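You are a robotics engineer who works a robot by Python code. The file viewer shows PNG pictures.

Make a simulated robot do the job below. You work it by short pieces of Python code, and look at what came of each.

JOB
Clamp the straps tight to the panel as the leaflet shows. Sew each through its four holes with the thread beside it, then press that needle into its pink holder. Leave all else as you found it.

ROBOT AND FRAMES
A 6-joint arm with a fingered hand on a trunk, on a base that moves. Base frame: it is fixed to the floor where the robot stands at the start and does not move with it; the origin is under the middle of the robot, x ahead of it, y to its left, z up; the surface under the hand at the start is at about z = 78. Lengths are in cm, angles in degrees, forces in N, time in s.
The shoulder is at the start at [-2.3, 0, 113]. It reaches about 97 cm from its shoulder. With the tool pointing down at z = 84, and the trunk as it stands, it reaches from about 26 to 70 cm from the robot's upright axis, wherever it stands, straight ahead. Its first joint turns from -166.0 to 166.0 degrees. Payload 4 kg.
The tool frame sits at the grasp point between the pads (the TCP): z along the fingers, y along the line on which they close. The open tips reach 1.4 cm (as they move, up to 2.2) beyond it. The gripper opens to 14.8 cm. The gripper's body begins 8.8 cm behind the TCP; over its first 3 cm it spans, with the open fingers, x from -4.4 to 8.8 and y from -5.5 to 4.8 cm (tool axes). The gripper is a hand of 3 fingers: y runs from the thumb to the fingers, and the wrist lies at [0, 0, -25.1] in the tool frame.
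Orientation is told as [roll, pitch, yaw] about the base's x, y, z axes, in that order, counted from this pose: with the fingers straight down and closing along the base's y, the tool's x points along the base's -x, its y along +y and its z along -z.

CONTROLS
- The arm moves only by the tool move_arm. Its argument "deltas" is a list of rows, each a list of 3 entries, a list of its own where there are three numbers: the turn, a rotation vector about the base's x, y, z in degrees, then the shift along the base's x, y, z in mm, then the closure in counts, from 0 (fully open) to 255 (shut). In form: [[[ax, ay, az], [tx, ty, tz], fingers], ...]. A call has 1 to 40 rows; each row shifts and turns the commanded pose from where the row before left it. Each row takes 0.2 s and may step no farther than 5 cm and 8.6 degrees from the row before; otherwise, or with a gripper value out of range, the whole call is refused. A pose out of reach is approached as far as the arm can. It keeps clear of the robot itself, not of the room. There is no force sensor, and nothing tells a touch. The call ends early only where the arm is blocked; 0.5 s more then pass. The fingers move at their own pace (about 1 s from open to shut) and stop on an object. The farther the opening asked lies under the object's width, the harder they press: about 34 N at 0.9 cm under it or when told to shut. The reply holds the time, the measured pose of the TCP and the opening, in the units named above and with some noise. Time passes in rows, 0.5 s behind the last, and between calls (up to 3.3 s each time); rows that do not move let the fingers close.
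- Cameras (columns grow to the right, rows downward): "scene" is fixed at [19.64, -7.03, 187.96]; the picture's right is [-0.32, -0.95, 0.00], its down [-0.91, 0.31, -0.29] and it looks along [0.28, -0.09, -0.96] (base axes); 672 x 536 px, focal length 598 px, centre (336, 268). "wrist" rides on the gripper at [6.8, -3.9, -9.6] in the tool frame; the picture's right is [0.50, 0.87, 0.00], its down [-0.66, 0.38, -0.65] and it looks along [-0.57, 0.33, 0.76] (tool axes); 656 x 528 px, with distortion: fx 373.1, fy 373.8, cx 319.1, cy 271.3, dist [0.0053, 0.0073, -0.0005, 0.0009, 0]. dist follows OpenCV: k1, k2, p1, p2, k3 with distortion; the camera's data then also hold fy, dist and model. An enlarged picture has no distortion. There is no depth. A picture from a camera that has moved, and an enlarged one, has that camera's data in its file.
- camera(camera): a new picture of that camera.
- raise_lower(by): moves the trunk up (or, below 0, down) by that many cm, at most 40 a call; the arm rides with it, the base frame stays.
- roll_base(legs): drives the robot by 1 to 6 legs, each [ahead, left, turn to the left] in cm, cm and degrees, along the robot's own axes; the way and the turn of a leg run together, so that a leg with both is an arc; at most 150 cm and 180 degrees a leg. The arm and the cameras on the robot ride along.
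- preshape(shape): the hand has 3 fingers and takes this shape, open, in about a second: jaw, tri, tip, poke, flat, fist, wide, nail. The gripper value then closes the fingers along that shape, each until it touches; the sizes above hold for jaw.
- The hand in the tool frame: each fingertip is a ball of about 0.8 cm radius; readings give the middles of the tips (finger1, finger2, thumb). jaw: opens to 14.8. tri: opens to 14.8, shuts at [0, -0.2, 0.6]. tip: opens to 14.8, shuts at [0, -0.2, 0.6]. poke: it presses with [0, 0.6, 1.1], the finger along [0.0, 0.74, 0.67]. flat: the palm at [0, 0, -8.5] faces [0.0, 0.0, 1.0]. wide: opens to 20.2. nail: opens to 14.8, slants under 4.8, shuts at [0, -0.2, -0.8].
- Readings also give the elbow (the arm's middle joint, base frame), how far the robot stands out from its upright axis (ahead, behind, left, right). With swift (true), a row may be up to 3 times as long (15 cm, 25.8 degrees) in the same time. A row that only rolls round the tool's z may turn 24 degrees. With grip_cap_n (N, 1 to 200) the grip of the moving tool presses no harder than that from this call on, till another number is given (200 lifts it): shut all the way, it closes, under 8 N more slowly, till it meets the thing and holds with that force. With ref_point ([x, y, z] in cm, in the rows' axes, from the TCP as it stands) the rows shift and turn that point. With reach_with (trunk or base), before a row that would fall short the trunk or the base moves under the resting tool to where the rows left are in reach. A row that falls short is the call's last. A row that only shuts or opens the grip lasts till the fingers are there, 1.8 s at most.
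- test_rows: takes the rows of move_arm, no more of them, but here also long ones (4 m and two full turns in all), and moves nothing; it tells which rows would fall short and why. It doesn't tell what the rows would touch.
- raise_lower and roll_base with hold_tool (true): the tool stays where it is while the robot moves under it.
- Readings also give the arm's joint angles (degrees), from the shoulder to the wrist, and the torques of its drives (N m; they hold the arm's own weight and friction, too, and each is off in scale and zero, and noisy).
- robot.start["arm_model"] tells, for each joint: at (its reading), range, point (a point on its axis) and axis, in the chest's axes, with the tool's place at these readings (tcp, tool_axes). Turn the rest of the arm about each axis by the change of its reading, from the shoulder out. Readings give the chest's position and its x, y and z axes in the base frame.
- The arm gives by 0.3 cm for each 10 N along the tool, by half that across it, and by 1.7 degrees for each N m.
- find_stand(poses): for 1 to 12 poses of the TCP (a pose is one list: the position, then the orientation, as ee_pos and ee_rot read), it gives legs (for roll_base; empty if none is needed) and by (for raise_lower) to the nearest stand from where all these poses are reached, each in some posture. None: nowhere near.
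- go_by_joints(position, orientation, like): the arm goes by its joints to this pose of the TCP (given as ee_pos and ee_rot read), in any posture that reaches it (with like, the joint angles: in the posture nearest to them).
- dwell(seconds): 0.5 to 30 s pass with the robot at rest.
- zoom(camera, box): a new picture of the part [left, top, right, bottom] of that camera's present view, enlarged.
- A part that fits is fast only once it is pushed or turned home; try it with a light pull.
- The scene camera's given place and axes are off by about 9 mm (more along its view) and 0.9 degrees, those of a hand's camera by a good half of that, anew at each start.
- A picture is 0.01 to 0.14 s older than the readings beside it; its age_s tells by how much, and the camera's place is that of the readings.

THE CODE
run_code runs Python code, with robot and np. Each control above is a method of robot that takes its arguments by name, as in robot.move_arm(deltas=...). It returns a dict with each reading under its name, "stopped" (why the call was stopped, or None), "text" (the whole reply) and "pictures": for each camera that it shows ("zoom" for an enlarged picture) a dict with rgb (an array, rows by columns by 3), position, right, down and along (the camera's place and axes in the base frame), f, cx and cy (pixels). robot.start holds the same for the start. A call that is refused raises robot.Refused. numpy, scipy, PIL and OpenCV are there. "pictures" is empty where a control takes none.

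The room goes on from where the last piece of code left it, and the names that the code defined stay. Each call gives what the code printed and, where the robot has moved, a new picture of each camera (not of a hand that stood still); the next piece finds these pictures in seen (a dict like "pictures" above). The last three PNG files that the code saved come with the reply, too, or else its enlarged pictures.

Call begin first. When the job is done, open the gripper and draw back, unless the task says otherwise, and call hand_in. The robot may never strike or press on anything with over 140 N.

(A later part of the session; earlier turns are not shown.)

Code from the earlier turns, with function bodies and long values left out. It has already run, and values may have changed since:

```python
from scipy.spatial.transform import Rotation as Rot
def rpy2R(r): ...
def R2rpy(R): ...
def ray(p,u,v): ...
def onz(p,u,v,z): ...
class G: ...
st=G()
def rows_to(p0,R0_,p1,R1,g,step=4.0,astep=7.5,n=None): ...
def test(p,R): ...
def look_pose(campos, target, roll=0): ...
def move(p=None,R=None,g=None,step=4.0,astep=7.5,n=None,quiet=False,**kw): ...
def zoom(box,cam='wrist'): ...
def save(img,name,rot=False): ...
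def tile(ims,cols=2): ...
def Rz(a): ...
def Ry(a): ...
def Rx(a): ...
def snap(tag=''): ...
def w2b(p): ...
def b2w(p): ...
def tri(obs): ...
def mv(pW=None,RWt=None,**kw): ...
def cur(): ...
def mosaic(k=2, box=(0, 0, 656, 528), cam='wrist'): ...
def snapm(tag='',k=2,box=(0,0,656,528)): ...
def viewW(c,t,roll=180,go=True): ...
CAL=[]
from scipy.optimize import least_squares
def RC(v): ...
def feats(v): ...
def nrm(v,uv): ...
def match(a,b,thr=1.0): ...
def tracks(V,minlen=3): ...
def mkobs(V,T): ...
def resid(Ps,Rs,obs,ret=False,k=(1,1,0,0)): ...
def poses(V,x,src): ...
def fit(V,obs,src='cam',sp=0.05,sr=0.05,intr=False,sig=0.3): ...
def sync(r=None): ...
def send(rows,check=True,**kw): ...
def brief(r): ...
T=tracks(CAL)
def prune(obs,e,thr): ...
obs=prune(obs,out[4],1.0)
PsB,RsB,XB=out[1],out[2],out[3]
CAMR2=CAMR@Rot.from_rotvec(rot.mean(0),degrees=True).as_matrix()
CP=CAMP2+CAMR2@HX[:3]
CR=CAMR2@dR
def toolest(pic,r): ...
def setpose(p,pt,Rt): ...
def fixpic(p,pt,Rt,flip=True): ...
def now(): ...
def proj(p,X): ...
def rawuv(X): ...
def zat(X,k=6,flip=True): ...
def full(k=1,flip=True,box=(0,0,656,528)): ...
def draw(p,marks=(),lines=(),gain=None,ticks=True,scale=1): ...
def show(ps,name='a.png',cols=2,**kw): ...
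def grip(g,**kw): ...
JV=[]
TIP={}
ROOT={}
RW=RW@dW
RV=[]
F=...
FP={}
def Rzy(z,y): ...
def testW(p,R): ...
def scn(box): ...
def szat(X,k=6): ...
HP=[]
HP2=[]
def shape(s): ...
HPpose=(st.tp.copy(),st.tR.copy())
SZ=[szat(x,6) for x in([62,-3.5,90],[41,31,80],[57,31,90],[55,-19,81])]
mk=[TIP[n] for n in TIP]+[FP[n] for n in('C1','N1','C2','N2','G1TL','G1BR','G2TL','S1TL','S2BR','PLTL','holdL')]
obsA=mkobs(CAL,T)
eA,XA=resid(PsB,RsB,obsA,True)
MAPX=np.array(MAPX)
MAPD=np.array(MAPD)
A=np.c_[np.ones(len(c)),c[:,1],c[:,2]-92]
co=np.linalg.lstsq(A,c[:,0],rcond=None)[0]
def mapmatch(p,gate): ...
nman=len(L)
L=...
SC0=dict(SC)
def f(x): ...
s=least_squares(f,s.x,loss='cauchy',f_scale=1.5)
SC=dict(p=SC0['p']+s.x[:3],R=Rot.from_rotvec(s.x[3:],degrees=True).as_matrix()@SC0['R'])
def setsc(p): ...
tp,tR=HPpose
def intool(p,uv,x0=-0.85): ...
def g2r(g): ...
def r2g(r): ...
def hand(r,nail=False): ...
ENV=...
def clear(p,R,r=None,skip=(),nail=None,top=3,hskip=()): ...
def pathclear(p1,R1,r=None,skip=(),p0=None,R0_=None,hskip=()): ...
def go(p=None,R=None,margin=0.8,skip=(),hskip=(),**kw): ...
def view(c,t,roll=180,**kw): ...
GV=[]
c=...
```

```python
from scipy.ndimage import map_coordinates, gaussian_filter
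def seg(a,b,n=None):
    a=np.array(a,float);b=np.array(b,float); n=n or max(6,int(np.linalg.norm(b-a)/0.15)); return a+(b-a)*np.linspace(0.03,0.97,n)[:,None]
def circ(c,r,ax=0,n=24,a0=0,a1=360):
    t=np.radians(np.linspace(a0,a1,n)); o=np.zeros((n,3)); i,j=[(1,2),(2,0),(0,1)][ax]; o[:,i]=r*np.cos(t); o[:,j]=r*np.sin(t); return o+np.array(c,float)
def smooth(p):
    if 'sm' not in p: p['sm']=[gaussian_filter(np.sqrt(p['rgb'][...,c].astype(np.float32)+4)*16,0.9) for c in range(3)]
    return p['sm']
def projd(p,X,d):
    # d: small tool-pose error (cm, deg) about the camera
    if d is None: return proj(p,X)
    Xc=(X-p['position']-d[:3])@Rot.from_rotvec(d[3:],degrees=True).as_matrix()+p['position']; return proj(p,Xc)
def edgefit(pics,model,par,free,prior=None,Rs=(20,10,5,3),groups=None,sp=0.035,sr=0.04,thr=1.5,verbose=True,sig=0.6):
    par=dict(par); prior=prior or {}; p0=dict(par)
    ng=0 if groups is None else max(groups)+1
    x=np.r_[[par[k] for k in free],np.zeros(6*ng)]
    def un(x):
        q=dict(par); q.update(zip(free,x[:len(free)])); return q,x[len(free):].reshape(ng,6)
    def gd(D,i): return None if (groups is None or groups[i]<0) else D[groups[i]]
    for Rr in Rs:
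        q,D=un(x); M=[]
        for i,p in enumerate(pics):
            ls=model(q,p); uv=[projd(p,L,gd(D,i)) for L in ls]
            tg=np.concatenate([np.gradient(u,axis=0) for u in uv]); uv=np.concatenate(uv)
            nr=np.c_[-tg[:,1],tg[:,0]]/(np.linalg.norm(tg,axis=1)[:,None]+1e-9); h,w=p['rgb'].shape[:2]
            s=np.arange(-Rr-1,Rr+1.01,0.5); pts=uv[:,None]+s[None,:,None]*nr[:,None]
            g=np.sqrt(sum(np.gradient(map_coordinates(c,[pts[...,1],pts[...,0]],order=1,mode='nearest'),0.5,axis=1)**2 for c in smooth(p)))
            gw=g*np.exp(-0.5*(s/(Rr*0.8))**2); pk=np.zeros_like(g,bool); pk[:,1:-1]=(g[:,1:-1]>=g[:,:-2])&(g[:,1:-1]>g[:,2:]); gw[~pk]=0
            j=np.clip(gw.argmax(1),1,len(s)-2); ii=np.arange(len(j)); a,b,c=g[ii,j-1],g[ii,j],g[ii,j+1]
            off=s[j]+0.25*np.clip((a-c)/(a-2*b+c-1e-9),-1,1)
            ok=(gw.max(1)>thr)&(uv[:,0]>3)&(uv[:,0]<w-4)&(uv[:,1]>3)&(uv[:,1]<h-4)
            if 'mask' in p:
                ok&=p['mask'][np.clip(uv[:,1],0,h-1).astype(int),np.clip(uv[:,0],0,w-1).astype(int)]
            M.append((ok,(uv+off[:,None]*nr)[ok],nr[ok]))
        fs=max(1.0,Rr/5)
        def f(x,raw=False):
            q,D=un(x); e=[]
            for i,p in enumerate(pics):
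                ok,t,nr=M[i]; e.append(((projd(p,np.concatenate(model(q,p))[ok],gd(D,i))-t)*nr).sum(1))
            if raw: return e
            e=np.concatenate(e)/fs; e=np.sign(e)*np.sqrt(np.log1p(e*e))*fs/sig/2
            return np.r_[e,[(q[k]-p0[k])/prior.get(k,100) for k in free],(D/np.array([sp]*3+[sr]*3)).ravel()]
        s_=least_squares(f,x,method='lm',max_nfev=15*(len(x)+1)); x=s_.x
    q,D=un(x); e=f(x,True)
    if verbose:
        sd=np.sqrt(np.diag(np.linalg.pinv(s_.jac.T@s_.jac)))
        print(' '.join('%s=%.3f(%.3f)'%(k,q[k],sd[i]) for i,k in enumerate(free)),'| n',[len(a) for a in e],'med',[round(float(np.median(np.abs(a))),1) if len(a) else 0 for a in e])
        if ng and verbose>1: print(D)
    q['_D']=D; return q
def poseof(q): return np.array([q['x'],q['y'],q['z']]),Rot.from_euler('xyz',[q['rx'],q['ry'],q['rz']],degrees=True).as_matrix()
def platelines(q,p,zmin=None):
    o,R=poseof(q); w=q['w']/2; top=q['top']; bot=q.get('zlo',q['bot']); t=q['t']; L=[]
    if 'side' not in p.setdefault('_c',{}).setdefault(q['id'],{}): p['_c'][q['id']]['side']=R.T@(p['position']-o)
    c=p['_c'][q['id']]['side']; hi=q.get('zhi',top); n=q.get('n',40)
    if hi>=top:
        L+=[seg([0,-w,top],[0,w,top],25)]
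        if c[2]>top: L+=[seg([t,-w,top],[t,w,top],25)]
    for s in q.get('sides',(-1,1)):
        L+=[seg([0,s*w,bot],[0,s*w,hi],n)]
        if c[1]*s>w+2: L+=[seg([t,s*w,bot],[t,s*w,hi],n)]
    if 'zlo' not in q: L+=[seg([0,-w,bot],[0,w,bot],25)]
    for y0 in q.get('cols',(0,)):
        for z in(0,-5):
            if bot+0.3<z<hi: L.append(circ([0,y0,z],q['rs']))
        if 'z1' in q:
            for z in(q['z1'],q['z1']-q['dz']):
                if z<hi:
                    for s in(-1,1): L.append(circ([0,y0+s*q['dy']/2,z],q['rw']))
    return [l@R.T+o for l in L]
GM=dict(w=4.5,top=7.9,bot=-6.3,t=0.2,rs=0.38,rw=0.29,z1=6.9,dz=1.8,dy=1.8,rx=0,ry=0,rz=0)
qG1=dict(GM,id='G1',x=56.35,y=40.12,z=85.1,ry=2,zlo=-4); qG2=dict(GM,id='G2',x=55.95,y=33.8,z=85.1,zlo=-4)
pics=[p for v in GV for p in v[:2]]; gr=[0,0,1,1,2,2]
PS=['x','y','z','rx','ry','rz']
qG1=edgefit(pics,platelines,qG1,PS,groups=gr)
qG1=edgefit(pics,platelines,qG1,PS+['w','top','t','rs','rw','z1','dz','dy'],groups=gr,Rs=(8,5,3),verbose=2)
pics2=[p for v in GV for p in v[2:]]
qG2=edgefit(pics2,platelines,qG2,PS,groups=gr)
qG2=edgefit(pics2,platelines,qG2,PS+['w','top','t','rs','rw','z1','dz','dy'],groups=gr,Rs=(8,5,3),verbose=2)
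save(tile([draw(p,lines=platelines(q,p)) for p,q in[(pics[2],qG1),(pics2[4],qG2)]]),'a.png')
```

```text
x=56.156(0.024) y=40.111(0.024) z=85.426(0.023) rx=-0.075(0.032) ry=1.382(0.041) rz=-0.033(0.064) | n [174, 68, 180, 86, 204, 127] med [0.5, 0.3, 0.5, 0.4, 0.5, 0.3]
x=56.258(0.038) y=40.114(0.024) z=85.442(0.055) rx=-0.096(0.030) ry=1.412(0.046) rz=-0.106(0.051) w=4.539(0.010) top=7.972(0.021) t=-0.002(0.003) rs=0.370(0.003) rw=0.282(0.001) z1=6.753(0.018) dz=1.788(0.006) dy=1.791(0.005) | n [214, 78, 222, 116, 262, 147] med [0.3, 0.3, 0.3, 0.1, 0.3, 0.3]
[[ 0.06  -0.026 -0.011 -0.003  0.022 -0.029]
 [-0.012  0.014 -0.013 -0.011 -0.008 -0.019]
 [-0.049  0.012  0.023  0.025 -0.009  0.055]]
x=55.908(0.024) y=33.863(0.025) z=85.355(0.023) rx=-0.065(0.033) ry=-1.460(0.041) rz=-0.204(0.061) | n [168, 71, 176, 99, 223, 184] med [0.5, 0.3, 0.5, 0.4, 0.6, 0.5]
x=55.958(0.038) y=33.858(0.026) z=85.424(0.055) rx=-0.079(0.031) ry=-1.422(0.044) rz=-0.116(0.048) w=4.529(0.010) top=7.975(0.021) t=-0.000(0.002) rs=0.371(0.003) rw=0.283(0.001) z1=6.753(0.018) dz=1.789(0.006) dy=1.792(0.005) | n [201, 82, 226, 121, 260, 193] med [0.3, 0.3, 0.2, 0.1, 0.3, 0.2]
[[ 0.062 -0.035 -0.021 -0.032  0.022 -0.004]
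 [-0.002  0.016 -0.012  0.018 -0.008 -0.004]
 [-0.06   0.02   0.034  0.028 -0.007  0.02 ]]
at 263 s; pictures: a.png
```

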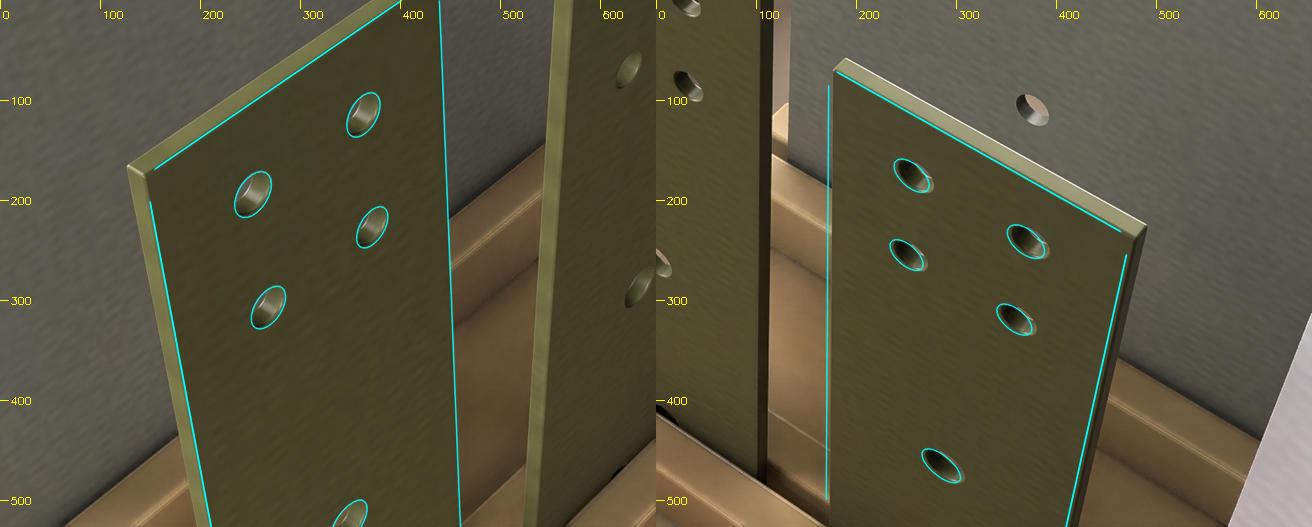

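```python
qG1['t']=0.2;qG2['t']=0.2
for n,loc in(('G1S',[0,0,0]),('G1TL',[0,.9,6.753]),('G1c0',[0,2.27,7.97])):
    o,R=poseof(qG1); X=o+R@loc
    print(n,X,[ (proj(RV[i],X)-F[n][i]).round(1) for i in range(3)])
def crop(p,X,h=110,w=130):
    u,v=proj(p,X).astype(int); l,t=max(0,u-w),max(0,v-h); q={k:p[k] for k in p if k not in('sm','_c','mask')}; q['rgb']=p['rgb'][t:t+2*h,l:l+2*w]; q['cx']=p['cx']-l; q['cy']=p['cy']-t; return q
save(tile([draw(crop(p,[56.3,37,89]),lines=platelines(qG1,p)+platelines(qG2,p),scale=2,ticks=False,gain=1.3) for p in RV],3),'a.png')
```

```text
G1S [56.258 40.114 85.442] [array([-1.1, -1.8]), array([-1.6, -2.3]), array([ 1.5, -2.6])]
G1TL [56.426 41.025 92.191] [array([-0.9, -3.2]), array([-1.8, -2.1]), array([1.1, 0.9])]
G1c0 [56.459 42.397 93.406] [array([-2.8, -6. ]), array([-2.5, -0.6]), array([3.3, 0.3])]
at 263 s; pictures: a.png
```

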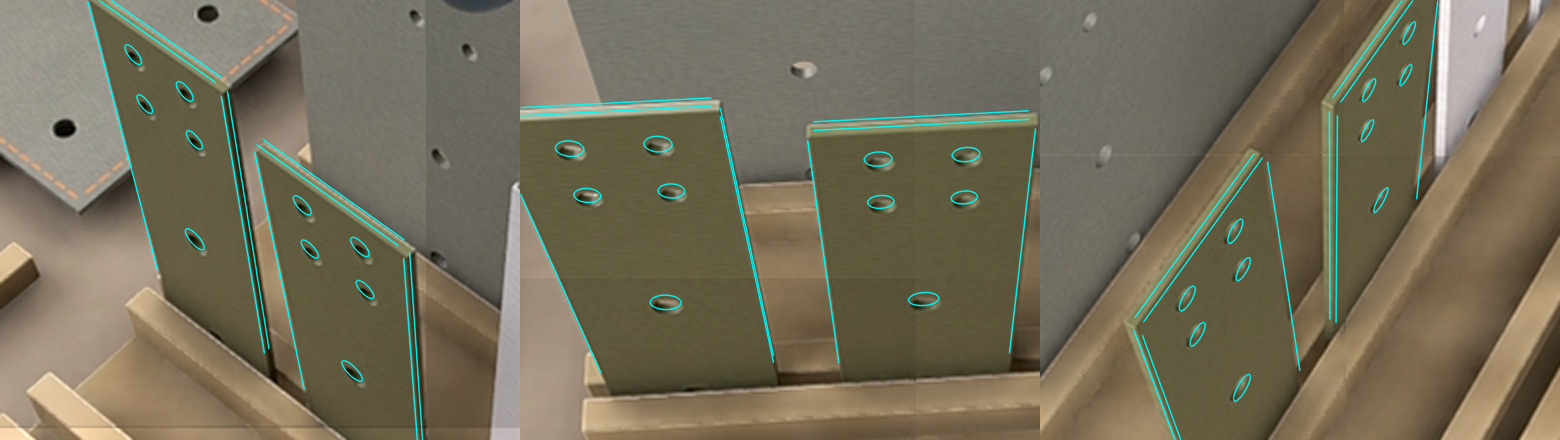

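```python
HR=tri([(JV[0]['full'],1161,868),(JV[2]['full'],992,497),(SZ[3],993-672,754-536)])[0]; print(HR)
def aimtool(X,R,dist,du=0,dv=-0.25):
    # tool position so that X is seen at normalized (du,dv) (raw picture) at depth dist
    return np.array(X)-R@(CP+CR@(np.array([du,dv,1])*dist))
go([48,25,112],rpy2R([0,0,-45])); go([48,-15,112],rpy2R([0,0,0]))
plan=[]
for yaw,d in[(35,31),(0,38),(-40,31),(-80,38),(-120,31),(-160,38),(-200,31),(-240,34),(-275,31)]:
    R=rpy2R([0,0,yaw]); p=aimtool(HR,R,d*0.85,0,-0.3); print(yaw,p,clear(p,R,top=1)); plan.append((p,R))
```

```text
[ 55.441 -18.908  81.391]
t 268.2 W [ 48.07  25.09 111.6 ] [  0.1  -0.2 -45.2] w 14.73 J [-24, 6, 103, -4, 64, -17]
t 271.1 W [ 48.17 -14.83 111.48] [-0.  -0.2 -0.3] w 14.73 J [32, 9, 101, 4, 64, -121]
35 [ 54.099 -22.534  97.249] [(6.66, 'studRU', 'f2tip')]
0 [ 50.038 -22.363 102.911] [(11.48, 'postR', 'f2tip')]
-40 [ 51.592 -18.55   97.249] [(9.11, 'postR', 'f2tip')]
-80 [ 51.101 -14.187 102.911] [(11.32, 'studRU', 'f1tip')]
-120 [ 55.126 -15.055  97.249] [(1.79, 'postR', 'f1tip')]
-160 [ 59.337 -13.814 102.911] [(7.41, 'postR', 'f1tip')]
-200 [ 59.181 -17.929  97.249] [(2.01, 'postR', 'thtip')]
-240 [ 59.878 -21.119  99.676] [(6.11, 'postR', 'thtip')]
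-275 [ 57.355 -22.267  97.249] [(7.39, 'riser', 'thtip')]
at 271 s; pictures: scene, wrist
```

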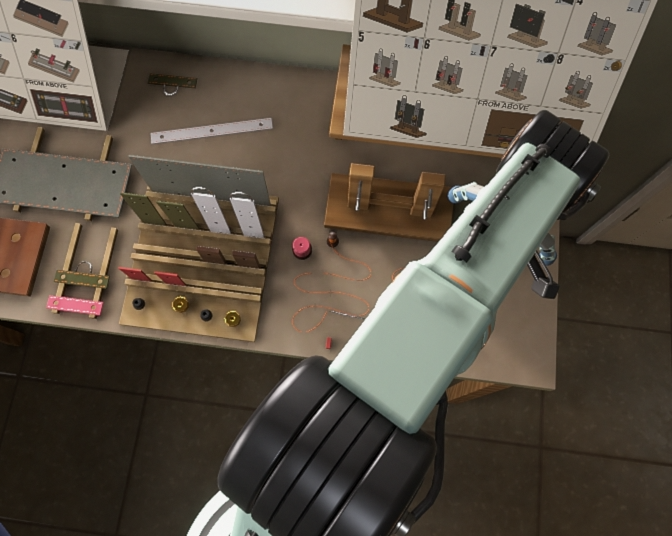

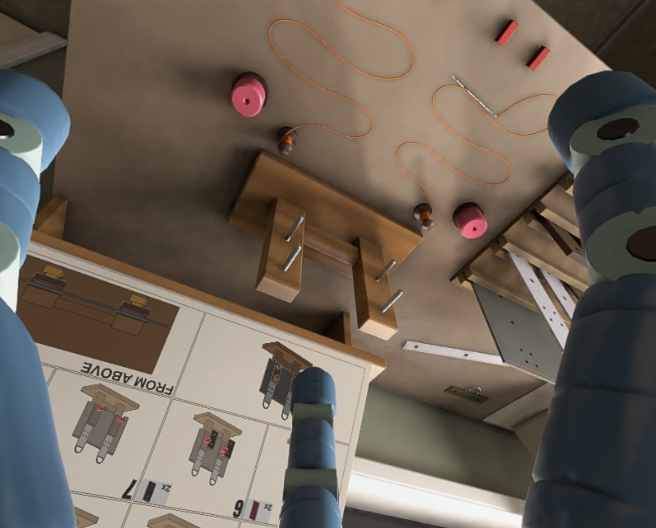

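```python
RAW=[]
def now():
    r=robot.dwell(seconds=0.5); st.last=r
    pic=robot.camera(camera='wrist')['pictures']['wrist']
    st.tp,st.tR=toolest(pic,r); st.tips=np.array(r['fingertips'])
    RAW.append(dict(cp=pic['position'],cR=RC(pic),ep=np.array(r['ee_pos']),eR=rpy2R(r['ee_rot']),cmd=(st.p.copy(),st.R.copy()),base=r['robot x, y, heading'],J=r['joint angles'])); st.raw=len(RAW)-1
    return st.tp,st.tR
HL=FP['holdL']
def inview(X,m=50):
    c=(st.tR@CR).T@(np.array(X,float)-st.tp-st.tR@CP)
    if c[2]<3: return False
    u,v=rawuv(X); return m+50<u<656-m-70 and m<v<350
HV=[]
def hshot():
    now(); HV.append(dict(raw=st.raw,R=zat(HR,6) if inview(HR) else None,L=zat(HL,6) if inview(HL) else None))
for p,R in plan:
    go(p+[0,0,1.5],R,quiet=True); hshot()
plan2=[]
for yaw,tilt,d in[(-230,25,22),(-150,-20,32),(-90,30,22),(-90,-20,34),(-10,35,24),(-30,-25,34),(20,20,26)]:
    R=rpy2R([0,0,yaw]); ax=R@CR[:,0]; R=Rot.from_rotvec(ax*tilt,degrees=True).as_matrix()@R
    p=aimtool(HR,R,d,0,-0.2); print(yaw,p,(R@CR)[:,2],clear(p,R,top=1),testW(p,R)[:40]); plan2.append((p,R))
```

```text
-230 [ 54.583 -18.236  92.245] [-0.257  0.098 -0.961] [(2.53, 'studRU', 'thtip')] every row is in reach
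-150 [62.527 -6.008 96.4  ] [-0.439 -0.756 -0.485] [(2.09, 'riser', 'f1tip')] every row is in reach
-90 [ 56.136 -20.792  92.113] [ 0.092 -0.167 -0.982] [(3.57, 'studRU', 'f1tip')] would fall short: row 2, 3, 4, 5, 6, 7, 
-90 [47.041 -4.972 97.72 ] [ 0.435 -0.758 -0.485] [(9.27, 'studLU', 'f1tip')] would fall short: row 2, 3, 4, 5, 6, 7, 
-10 [ 58.463 -18.162  93.931] [ 0.099  0.032 -0.995] [(3.18, 'postR', 'f21')] would fall short: row 2, 3, 4, 5, 6, 7, 
-30 [ 37.811 -19.221  96.24 ] [ 0.913 -0.002 -0.407] [(15.21, 'table', 'f1tip')] would fall short: row 5, 6, 7, 8, 9, 10 
20 [ 55.303 -19.573  96.315] [ 0.233  0.272 -0.934] [(3.35, 'studRU', 'f22')] would fall short: row 3, 4, 5, 6, 7, 8,
at 298 s; pictures: scene, wrist, 453_zoom.png, 458_zoom.png, 463_zoom.png
```

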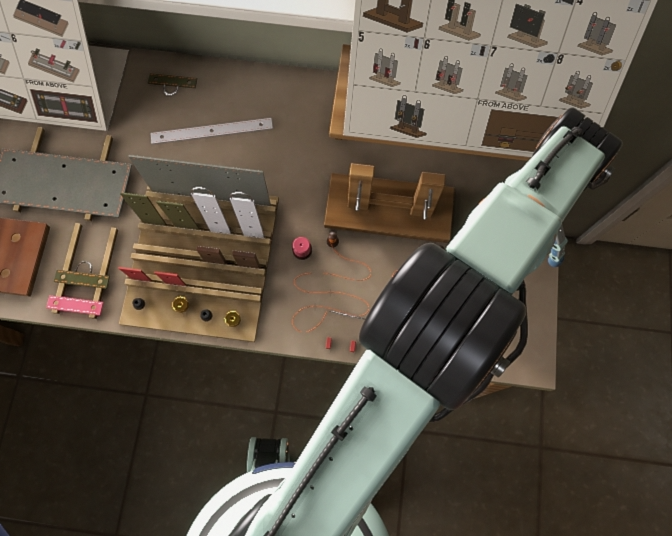

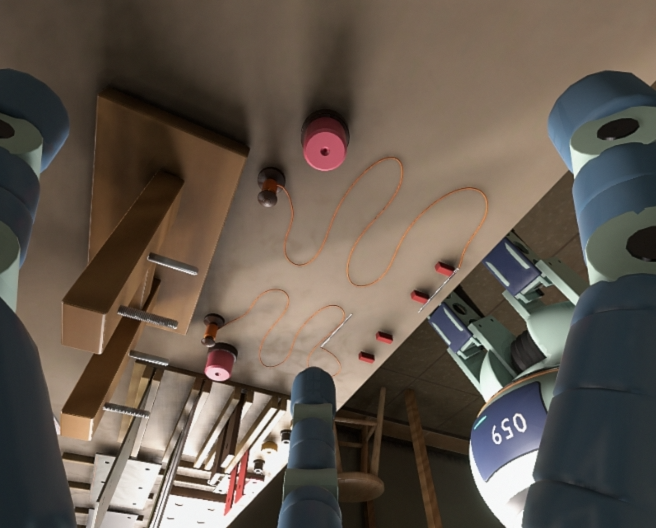

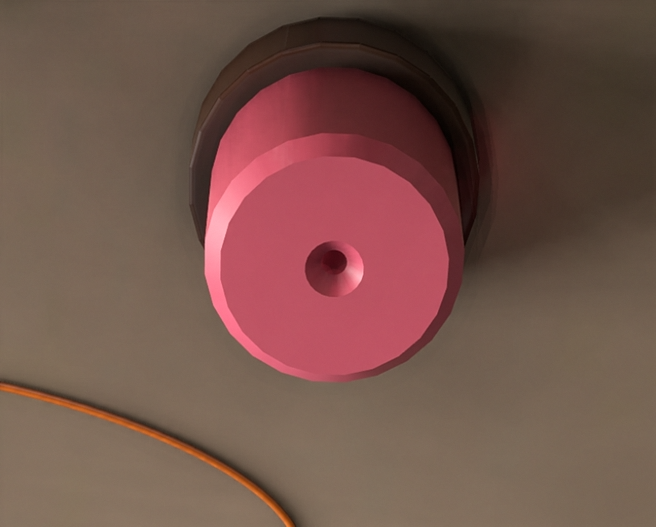

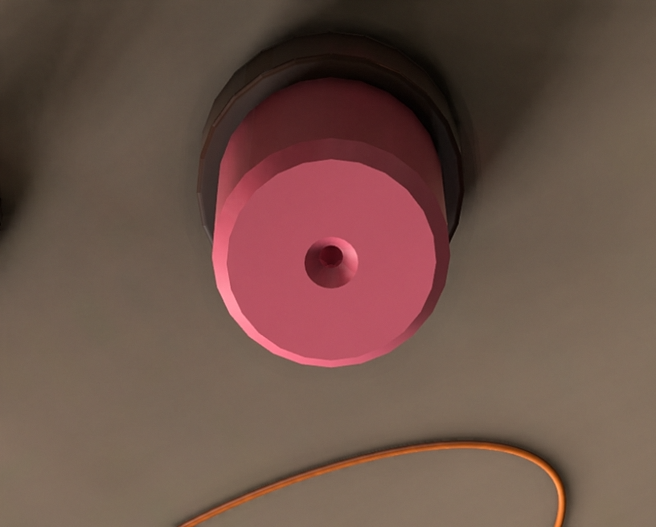

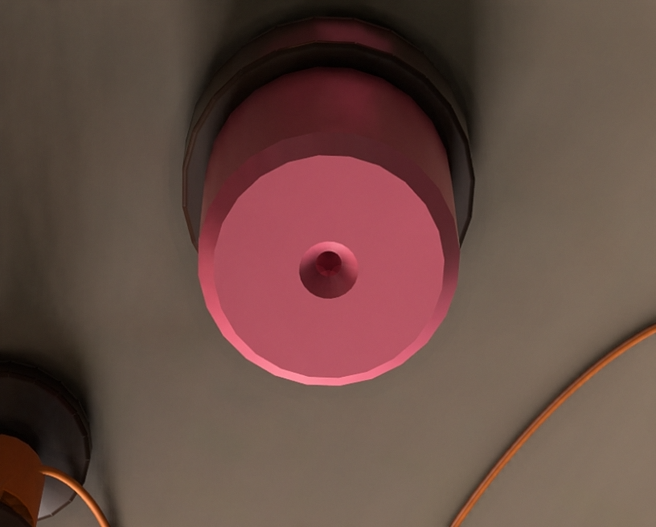

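```python
def nopic(): save(np.zeros((8,8,3),np.uint8),'z.png')
for p,R in plan2:
    try:
        p0,R0_=cur(); go([p0[0],p0[1],max(p0[2],103)],quiet=True); go([p[0],p[1],103],R,quiet=True); go(p+[0,0,1],R,quiet=True); hshot()
    except RuntimeError as ex: print(str(ex)[:150])
p0,_=cur(); go([50,-15,110],rpy2R([0,0,-30]))
def holderlines(q,p): return [circ([q['x'],q['y'],q['z']],q['r1'],2,60),circ([q['x'],q['y'],q['z']],q['r2'],2,30)]
HOBS=[]
for v in HV:
    for k,X in(('R',HR),('L',HL)):
        p=v[k]
        if p is None: continue
        print(k,end=' '); q=edgefit([p],holderlines,dict(x=X[0],y=X[1],z=X[2],r1=1.4,r2=0.36),['x','y'],Rs=(25,15,8),verbose=False)
        q=edgefit([p],holderlines,q,['x','y','r1','r2'],Rs=(6,4,3))
        HOBS.append((k,v['raw'],p,proj(p,[q['x'],q['y'],q['z']]),q))
nopic()
```

```text
t 342.8 W [ 50.11 -14.83 109.58] [ -0.1   0.2 -30.3] w 14.73 J [30, 12, 99, 4, 62, -89]
R x=55.411(0.002) y=-18.887(0.002) r1=1.390(0.002) r2=0.357(0.003) | n [86] med [0.2]
R x=55.415(0.003) y=-18.901(0.003) r1=1.385(0.002) r2=0.356(0.003) | n [88] med [0.1]
R x=55.409(0.002) y=-18.989(0.002) r1=1.387(0.002) r2=0.356(0.003) | n [87] med [0.2]
R x=55.480(0.003) y=-18.873(0.003) r1=1.390(0.002) r2=0.356(0.003) | n [88] med [0.1]
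R x=55.421(0.002) y=-18.865(0.002) r1=1.390(0.002) r2=0.357(0.003) | n [86] med [0.2]
R x=55.383(0.003) y=-19.018(0.003) r1=1.392(0.002) r2=0.358(0.003) | n [90] med [0.2]
R x=55.371(0.002) y=-18.997(0.002) r1=1.388(0.002) r2=0.356(0.003) | n [89] med [0.1]
R x=55.417(0.003) y=-18.936(0.003) r1=1.392(0.002) r2=0.357(0.003) | n [89] med [0.2]
R x=55.395(0.002) y=-18.818(0.002) r1=1.392(0.002) r2=0.357(0.003) | n [89] med [0.2]
R x=55.372(0.002) y=-18.934(0.002) r1=1.388(0.002) r2=0.356(0.002) | n [87] med [0.2]
R x=55.468(0.003) y=-18.950(0.004) r1=1.390(0.003) r2=0.356(0.004) | n [89] med [0.1]
R x=55.466(0.002) y=-18.885(0.002) r1=1.385(0.002) r2=0.355(0.002) | n [89] med [0.2]
R x=55.437(0.003) y=-18.864(0.004) r1=1.390(0.003) r2=0.355(0.004) | n [88] med [0.1]
R x=55.421(0.002) y=-18.878(0.002) r1=1.388(0.002) r2=0.356(0.002) | n [89] med [0.2]
R x=55.455(0.004) y=-18.842(0.003) r1=1.393(0.003) r2=0.356(0.004) | n [90] med [0.2]
R x=55.459(0.002) y=-18.909(0.002) r1=1.393(0.002) r2=0.357(0.003) | n [86] med [0.1]
at 343 s; pictures: scene, wrist, z.png
```

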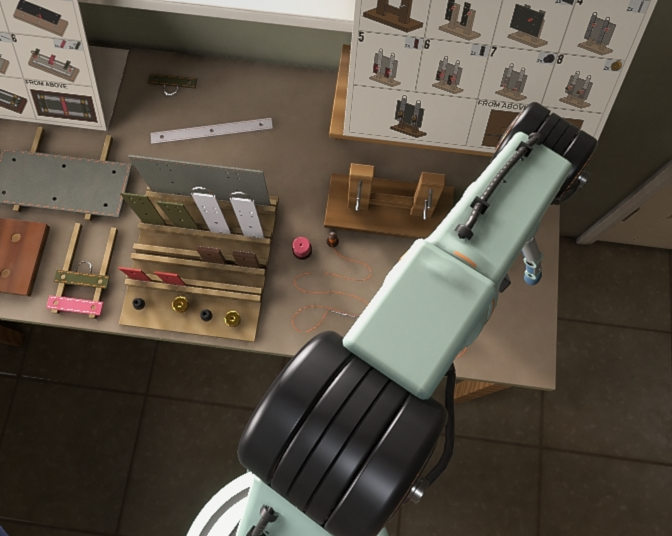

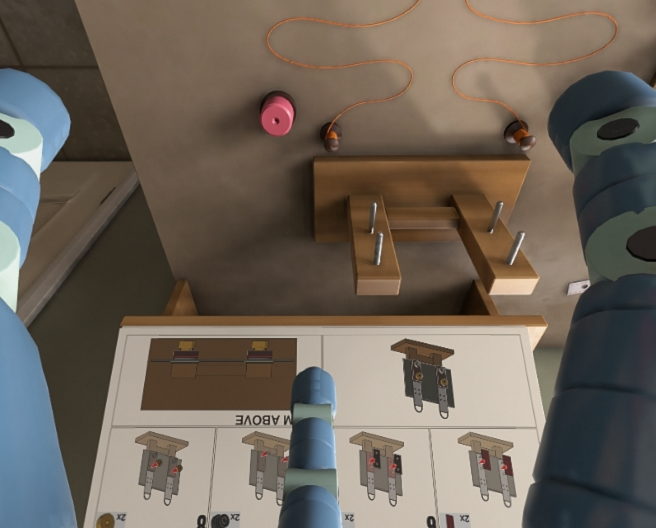

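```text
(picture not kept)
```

```python
# ee vs camera-derived offsets: tool-frame part + base-frame part
A=[];b=[];rr=[]
for r in RAW+[dict(cp=v['position'],cR=RC(v),ep=v['ee'][0],eR=v['ee'][1]) for v in CAL]:
    Rm=Rot.from_matrix(np.array([r['cR']@CAMR2.T,r['eR']])).mean().as_matrix()
    A.append(np.c_[Rm,np.eye(3)]); b.append(r['cp']-r['ep']); rr.append(Rot.from_matrix(r['eR'].T@r['cR']@CAMR2.T).as_rotvec(degrees=True))
A=np.concatenate(A);b=np.concatenate(b); x=np.linalg.lstsq(A,b,rcond=None)[0]; print(x,np.sqrt(np.diag(np.linalg.inv(A.T@A)))*0.07,(A@x-b).std(),np.mean(rr,0),np.std(rr,0))
x3=np.linalg.lstsq(A[:,:3],b,rcond=None)[0]; print(x3,(A[:,:3]@x3-b).std())
```

```text
[ 6.813 -3.915 -9.597  0.042  0.101  0.043] [0.014 0.014 0.038 0.015 0.015 0.038] 0.07938587359813927 [ 0.004 -0.002  0.01 ] [0.089 0.076 0.083]
[ 6.844 -3.871 -9.641] 0.08907453064395543
at 343 s; pictures: none, as the robot has not moved
```

```python
CAMP2=x[:3].copy(); EB=x[3:].copy()
def fuse(cp,cR,ep,eR):
    Rm=Rot.from_matrix(np.array([cR@CAMR2.T,eR])).mean(weights=[0.55,0.45]).as_matrix()
    return b2w(0.55*(cp-(cR@CAMR2.T)@CAMP2)+0.45*(ep+EB)),RW.T@Rm
def toolest(pic,r): return fuse(pic['position'],RC(pic),np.array(r['ee_pos']),rpy2R(r['ee_rot']))
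TP=[fuse(v['position'],RC(v),*v['ee']) for v in CAL]+[fuse(*[RAW[h[1]][k] for k in('cp','cR','ep','eR')]) for h in HOBS]
n=len(TP); nc=len(CAL)
hxy=np.array([-(h[3]-[h[2]['cx'],h[2]['cy']])/h[2]['f'] for h in HOBS]); hr=np.array([h[4]['r1']/np.linalg.norm(np.array([h[4]['x'],h[4]['y'],h[4]['z']])-h[2]['position']) for h in HOBS])
CP0,CR0=CP.copy(),CR.copy()
def camposes(x):
    cp=CP0+x[:3]; cr=CR0@Rot.from_rotvec(x[3:6],degrees=True).as_matrix(); d=x[10:].reshape(n,6)
    Rt=Rot.from_rotvec(d[:,3:],degrees=True).as_matrix()@np.array([t[1] for t in TP])
    return np.array([t[0] for t in TP])+d[:,:3]+Rt@cp,Rt@cr,d,cp,cr
def f(x):
    Ps,Rs,d,_,_=camposes(x); e=resid(Ps[:nc],Rs[:nc],obs)/0.25
    X=HR+x[6:9]; c=np.einsum('nji,nj->ni',Rs[nc:],X-Ps[nc:]); e2=(c[:,:2]/c[:,2:]-hxy)*2238/0.3
    e3=((1.39+x[9])/np.linalg.norm(c,axis=1)/hr-1)/0.0015
    return np.r_[e,e2.ravel(),e3,(d/0.038).ravel()]
s=least_squares(f,np.zeros(10+6*n)); print(s.x[:10],np.sqrt(np.diag(np.linalg.inv(s.jac.T@s.jac)))[:10])
PsW,RsW,d,CP,CR=camposes(s.x); print(CP,d.std(0)); HR=HR+s.x[6:9]; print(HR)
eA,XA=resid(PsW[:nc],RsW[:nc],obsA,True); MAPX=[];MAPD=[]
for k_,t in enumerate(T):
    if np.linalg.norm(eA[obsA[1]==k_],axis=1).max()<1.0 and len(t)>=4:
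        for i,k in t: MAPX.append(XA[k_]); MAPD.append(CAL[i]['de'][k])
MAPX=np.array(MAPX); MAPD=np.array(MAPD)
from scipy.spatial import cKDTree
def locate(p=None,verbose=True):
    # refine the present tool pose on the leaflet map
    p=p or full(2); k,X=mapmatch(p,8)
    if len(k)<15: print('few',len(k)); return None
    def f(d):
        e=((projd(p,X,d)-k)*746/p['f']).ravel()/0.3; return np.r_[np.sign(e)*np.sqrt(np.log1p(e*e)),d/0.04]
    s=least_squares(f,np.zeros(6)+1e-4); d=s.x; Rd=Rot.from_rotvec(d[3:],degrees=True).as_matrix()
    Rt=Rd@p['tR']; pt=p['position']+d[:3]-Rt@CP
    if verbose: print('locate n',len(k),'d',d,'sd',np.sqrt(np.diag(np.linalg.inv(s.jac.T@s.jac))),'med',np.median(np.abs(projd(p,X,d)-k)).round(2))
    return pt,Rt
for dy in(0,0.1,0.1,0.1,-0.1,-0.1,-0.1,0.3,-0.3):
    p0,R0_=cur(); 
    if dy: mv(p0+[0,dy,0],quiet=True)
    now(); a=st.tp.copy(); l=locate(verbose=(dy==0)); print(cur()[0],a,l[0],Rot.from_matrix(l[1]@cur()[1].T).as_rotvec(degrees=True))
nopic()
```

```text
[-0.04  -0.08   0.025  0.027 -0.023  0.004 -0.023  0.042 -0.004  0.001] [0.019 0.016 0.037 0.021 0.023 0.031 0.01  0.011 0.032 0.002]
[ 6.631 -3.44  -9.195] [0.031 0.039 0.025 0.028 0.028 0.025]
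[ 55.418 -18.867  81.386]
locate n 76 d [ 0.095 -0.004  0.001 -0.009 -0.025 -0.032] sd [0.012 0.016 0.017 0.015 0.029 0.02 ] med 0.11
[ 50. -15. 110.] [ 50.044 -14.669 109.606] [ 50.142 -14.678 109.61 ] [-0.048  0.288 -0.33 ]
[ 50.  -14.9 110. ] [ 50.094 -14.69  109.605] [ 50.132 -14.686 109.698] [-0.025  0.25  -0.32 ]
[ 50.  -14.8 110. ] [ 50.086 -14.51  109.714] [ 50.217 -14.544 109.716] [-0.065  0.283 -0.369]
[ 50.  -14.7 110. ] [ 50.102 -14.447 109.736] [ 50.212 -14.463 109.715] [-0.042  0.288 -0.338]
[ 50.  -14.8 110. ] [ 50.108 -14.661 109.735] [ 50.238 -14.627 109.781] [-0.039  0.283 -0.326]
[ 50.  -14.9 110. ] [ 50.236 -14.736 109.83 ] [ 50.253 -14.779 109.79 ] [-0.042  0.295 -0.329]
[ 50. -15. 110.] [ 50.13  -14.813 109.735] [ 50.164 -14.891 109.778] [-0.036  0.268 -0.333]
[ 50.  -14.7 110. ] [ 50.072 -14.667 109.725] [ 50.124 -14.608 109.761] [-0.015  0.232 -0.304]
[ 50. -15. 110.] [ 50.096 -14.847 109.715] [ 50.153 -14.845 109.824] [-0.039  0.239 -0.339]
at 391 s; pictures: scene, wrist, z.png
```

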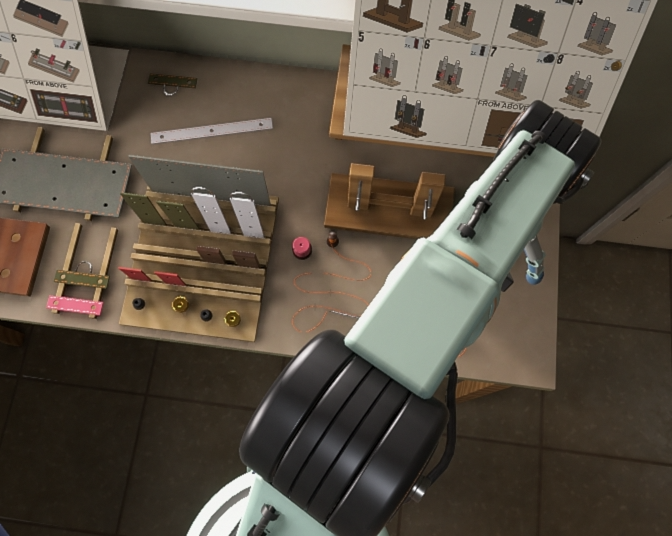

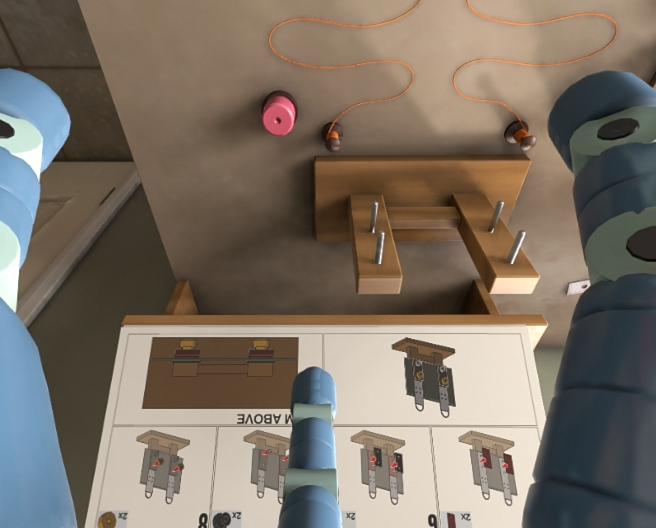

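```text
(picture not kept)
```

```python
def cyl(p,a,b,r,key,n=20):
    a=np.array(a,float);b=np.array(b,float); ax=(b-a)/np.linalg.norm(b-a); v=p['position']-a; v=v-ax*(v@ax); D=np.linalg.norm(v); v/=D; s=np.cross(ax,v); c=r/D
    return [seg(a+r*(c*v+k*np.sqrt(1-c*c)*s),b+r*(c*v+k*np.sqrt(1-c*c)*s),n) for k in(-1,1)]
def studlines(q,p):
    o,R=poseof(q); L=[]
    for nm,y,z in(('LU',6,0),('RU',-6,0),('LL',6,-5),('RL',-6,-5)):
        if nm not in q.get('use',TIP): continue
        y=y*q['s']; z=z*q['s']
        L.append(circ([0,y,z],q['rt'],0,24)@R.T+o)
        L+=cyl(p,R@[0.25,y,z]+o,R@[q['len'],y,z]+o,q['ru'] if z==0 else q['rl'],nm)
    return L
for J in JV:
    l=locate(J['full'])
    if l:
        for p in J.values(): setpose(p,*l)
JV2=[]
for c,t in [([45,-12,108],[63,-3.5,91]),([45,8,108],[63,-3.5,91])]:
    view(c,t); f_=full(2); l=locate(f_)
    if l: st.tp,st.tR=l
    JV2.append({n:zat(TIP[n]+[1,0,0],6) for n in TIP})
pics=[J[n] for J in JV+JV2 for n in TIP]; gr=[i for i in range(5) for n in TIP]
qJ=dict(x=61.0,y=-3.35,z=92.55,rx=0,ry=0,rz=0,s=1.0,rt=0.185,ru=0.29,rl=0.295,len=3.0)
qJ=edgefit(pics,studlines,qJ,PS,groups=gr,Rs=(12,6,4),sp=0.025,sr=0.025)
qJ=edgefit(pics,studlines,qJ,PS+['rt','ru','rl','s'],groups=gr,Rs=(4,3),sp=0.025,sr=0.025,verbose=2)
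nopic()
```

```text
few 14
locate n 15 d [ 0.074 -0.036  0.    -0.038 -0.041 -0.063] sd [0.019 0.015 0.015 0.027 0.034 0.033] med 0.38
locate n 24 d [ 0.039  0.05  -0.014  0.034 -0.002  0.021] sd [0.021 0.014 0.016 0.024 0.026 0.029] med 0.22
t 395.8 W [53.42 -8.5  99.23] [ 4.4 -7.6 -5.5] w 14.73 J [24, 17, 111, 14, 40, -117]
locate n 39 d [ 0.098  0.021  0.02  -0.035 -0.007  0.005] sd [0.011 0.011 0.015 0.015 0.028 0.018] med 0.21
t 403.1 W [53.39  2.81 99.56] [  5.5  -9.2 -63.6] w 14.73 J [3, 12, 118, -9, 34, -21]
locate n 66 d [-0.115  0.023  0.089 -0.044 -0.035 -0.043] sd [0.013 0.011 0.011 0.012 0.019 0.021] med 0.22
x=61.077(0.012) y=-3.356(0.012) z=92.469(0.012) rx=-0.007(0.015) ry=-0.116(0.025) rz=-0.025(0.016) | n [70, 69, 92, 92, 63, 65, 84, 94, 80, 67, 69, 71, 75, 77, 68, 72, 76, 74, 71, 68] med [0.6, 0.8, 0.5, 0.6, 0.5, 0.6, 0.4, 0.6, 0.4, 0.3, 0.4, 0.8, 0.5, 0.4, 0.2, 0.6, 0.6, 0.5, 0.4, 0.3]
x=61.086(0.016) y=-3.357(0.012) z=92.461(0.018) rx=-0.002(0.014) ry=-0.118(0.024) rz=-0.020(0.015) rt=0.195(0.001) ru=0.291(0.001) rl=0.298(0.001) s=1.001(0.001) | n [69, 67, 92, 92, 63, 65, 84, 92, 78, 67, 69, 71, 75, 77, 68, 72, 76, 74, 71, 68] med [0.3, 0.3, 0.4, 0.4, 0.3, 0.3, 0.4, 0.3, 0.4, 0.2, 0.3, 0.7, 0.3, 0.3, 0.4, 0.5, 0.3, 0.3, 0.2, 0.3]
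[[ 0.056 -0.001 -0.001 -0.03  -0.003 -0.014]
 [-0.006 -0.016  0.013  0.004 -0.     0.031]
 [-0.016 -0.005 -0.009  0.008 -0.015  0.035]
 [-0.031  0.017  0.004  0.     0.013 -0.034]
 [-0.003  0.005 -0.007  0.026  0.005 -0.014]]
at 408 s; pictures: scene, wrist, z.png
```

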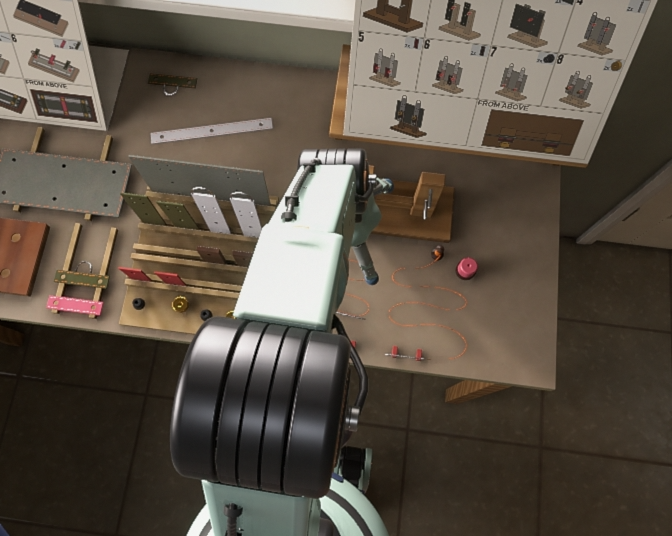

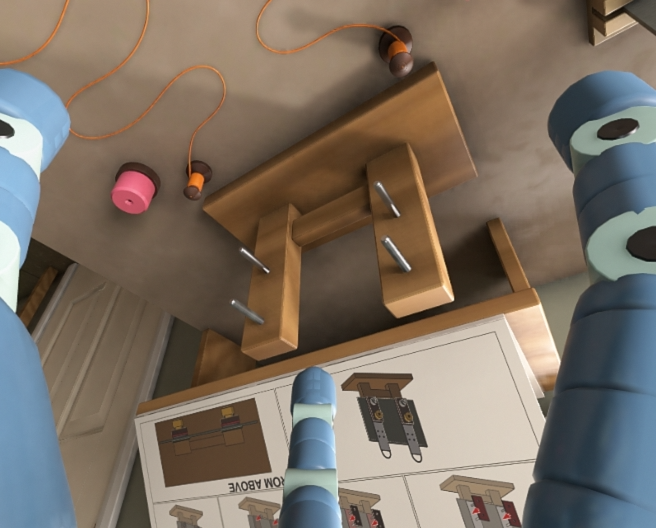

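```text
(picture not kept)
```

```python
JO=np.array([61.083,-3.357,92.465])
for nm,y,z in(('LU',6,0),('RU',-6,0),('LL',6,-5),('RL',-6,-5)): TIP[nm]=JO+[0,y,z]; ROOT[nm]=TIP[nm]+[3.34,0,0]
qJ.update(x=JO[0],y=JO[1],z=JO[2],rx=0,ry=0,rz=0,s=1.0)
for q in(qG1,qG2): q.update(dy=1.8,dz=1.8,z1=6.8,top=8.0,w=4.55,t=0.2)
gr=[0,0,1,1,2,2,3,4,5]
qG1=edgefit([p for v in GV for p in v[:2]]+RV,platelines,qG1,PS+['w','top','z1'],groups=gr,Rs=(6,4,3))
qG2=edgefit([p for v in GV for p in v[2:]]+RV,platelines,qG2,PS+['w','top','z1'],groups=gr,Rs=(6,4,3))
def rel(d=(0,0,0),rv=(0,0,0),about=None,**kw):
    p,R=cur(); Q=Rot.from_rotvec(rv,degrees=True).as_matrix(); d=np.array(d,float)
    if about is not None: d=d+(Q-np.eye(3))@(st.tp-np.array(about))
    kw.setdefault('quiet',True); return mv(p+d,Q@R,**kw)
def err(p,R): return np.array(p)-st.tp,Rot.from_matrix(R@st.tR.T).as_rotvec(degrees=True)
def servo(p,R,tol=0.06,rtol=0.2,it=4,margin=None,skip=(),hskip=(),meas=None,step=4.0,**kw):
    meas=meas or now; meas()
    for i in range(it):
        d,rv=err(p,R)
        if np.linalg.norm(d)<tol and np.linalg.norm(rv)<rtol: break
        if margin is not None:
            c=pathclear(p,R,skip=skip,p0=st.tp,R0_=st.tR,hskip=hskip)
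            if c[0]<margin: raise RuntimeError('clearance %s'%(c,))
        k=1.0 if np.linalg.norm(d)>0.15 else 0.8
        rel(d*k,rv*(1.0 if np.linalg.norm(rv)>0.3 else 0.8),step=step,**kw); meas()
    d,rv=err(p,R); print('servo',i,'at',st.tp.round(2),'err',d.round(2),rv.round(2),'w',st.last['grip_width'])
RD=rpy2R([0,0,-90])
go([50,10,110],rpy2R([0,0,-70])); go([52,38,104],RD,g=200)
o,R=poseof(qG1); gp=o+R@[0.1,0,5.9]; print(gp)
RG=Ry(0.7)@RD; PG=gp-RG@[0,-0.3,0.58]
print(clear(PG,RG,2.44,skip=('G1',)))
servo(PG+[0,0,5],RG,tol=0.1); servo(PG,RG,step=1.5)
A=full(1); B=zat(gp+[0,0,-2],3); show([A,B],lines=platelines(qG1,dict(position=A['position'])),gain=1.3)
```

```text
x=56.303(0.021) y=40.096(0.018) z=85.311(0.031) rx=-0.110(0.028) ry=1.370(0.039) rz=-0.009(0.052) w=4.567(0.005) top=8.030(0.011) z1=6.792(0.009) | n [214, 78, 206, 97, 260, 148, 290, 290, 289] med [0.4, 0.2, 0.5, 0.3, 0.4, 0.9, 0.2, 0.3, 0.2]
x=55.995(0.021) y=33.822(0.018) z=85.301(0.031) rx=-0.087(0.029) ry=-1.454(0.037) rz=-0.097(0.049) w=4.552(0.005) top=8.039(0.012) z1=6.789(0.009) | n [201, 82, 214, 102, 261, 193, 290, 250, 288] med [0.4, 0.3, 0.4, 0.2, 0.5, 0.4, 0.3, 0.3, 0.4]
t 412.9 W [ 49.98   9.56 109.58] [ -0.2  -0.1 -70.1] w 14.73 J [-3, 4, 109, -1, 60, -15]
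t 415.4 W [ 52.22  37.83 103.53] [ -0.1   0.  -90.1] w 3.39 J [-34, 26, 88, -5, 60, 39]
[56.544 40.107 91.207]
[(1.53, 'G2', 'f22'), (2.74, 'P', 'f21'), (5.78, 'S1', 'f21')]
servo 3 at [56.97 40.07 96.8 ] err [-0.12  0.03 -0.02] [-0.19 -0.23  0.27] w 3.12
servo 3 at [56.98 40.22 91.72] err [-0.13 -0.11  0.06] [ 0.29  0.14 -0.01] w 3.12
at 429 s; pictures: scene, wrist, a.png
```

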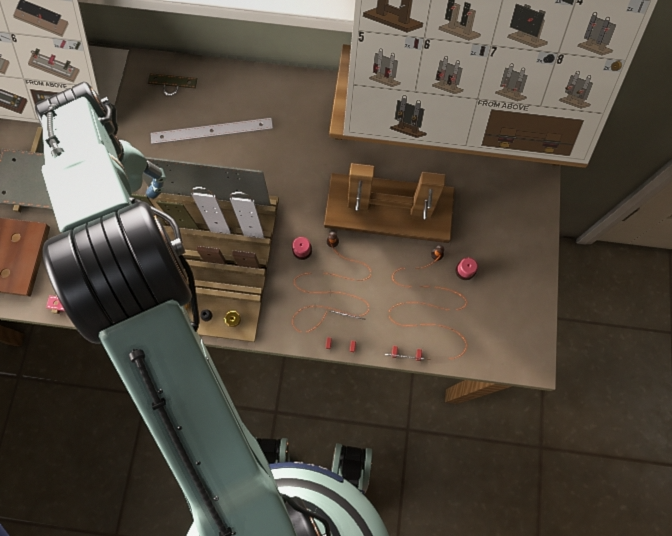

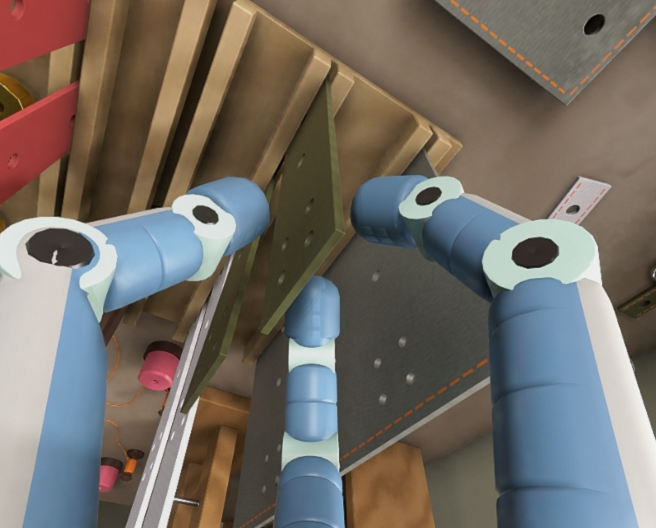

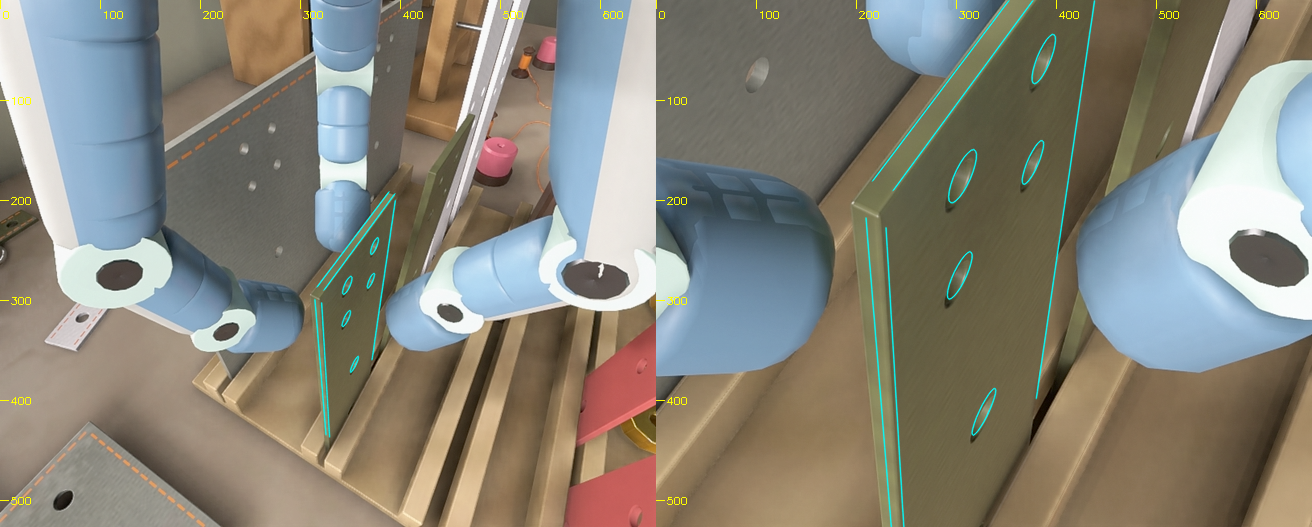

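```python
r=grip(255,grip_cap_n=15); now(); print(r['grip_width'],st.tips,st.tp)
tp0,tR0=st.tp.copy(),st.tR.copy()
rel([0,0,2.5],step=0.8); rel([0,0,6],step=2); now(); print(st.last['grip_width'],st.tips,st.tp)
def totool(p):
    q={k:p[k] for k in('rgb','f','cx','cy','flip')}; setpose(q,np.zeros(3),RD); return q   # frame: tool at origin, standing as RD
def inhand0(q,tp,tR):
    o,R=poseof(q); Q=RD@tR.T; o=Q@(o-tp); e=Rot.from_matrix(Q@R).as_euler('xyz',degrees=True); h=dict(q); h.update(x=o[0],y=o[1],z=o[2],rx=e[0],ry=e[1],rz=e[2],id='h'); h.pop('zlo',None); return h
def h2w(h,X,tp=None,tR=None):
    tp=st.tp if tp is None else tp; tR=st.tR if tR is None else tR
    o,R=poseof(h); return tp+tR@RD.T@(o+R@np.array(X,float))
hG=inhand0(qG1,tp0,tR0); hG.update(x=-0.4,ry=0,bot=-6.5); print({k:round(hG[k],2) for k in PS})
HPs=[totool(zat(h2w(hG,[0,0.3,z]),k)) for z,k in((6,3.5),(-2,6))]
save(tile([draw(p,lines=platelines(hG,p),gain=1.3) for p in HPs]),'a.png')
```

```text
0.46 [[ 0.58  0.48  0.51]
 [-0.48  0.49  0.56]
 [ 0.04 -0.89  0.56]] [56.97  40.216 91.707]
0.23 [[ 0.58  0.48  0.51]
 [-0.48  0.49  0.56]
 [ 0.04 -0.89  0.56]] [ 56.954  40.281 100.257]
{'x': -0.4, 'y': np.float64(-0.09), 'z': np.float64(-6.4), 'rx': np.float64(0.18), 'ry': 0, 'rz': np.float64(-0.0)}
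at 438 s; pictures: scene, wrist, a.png
```

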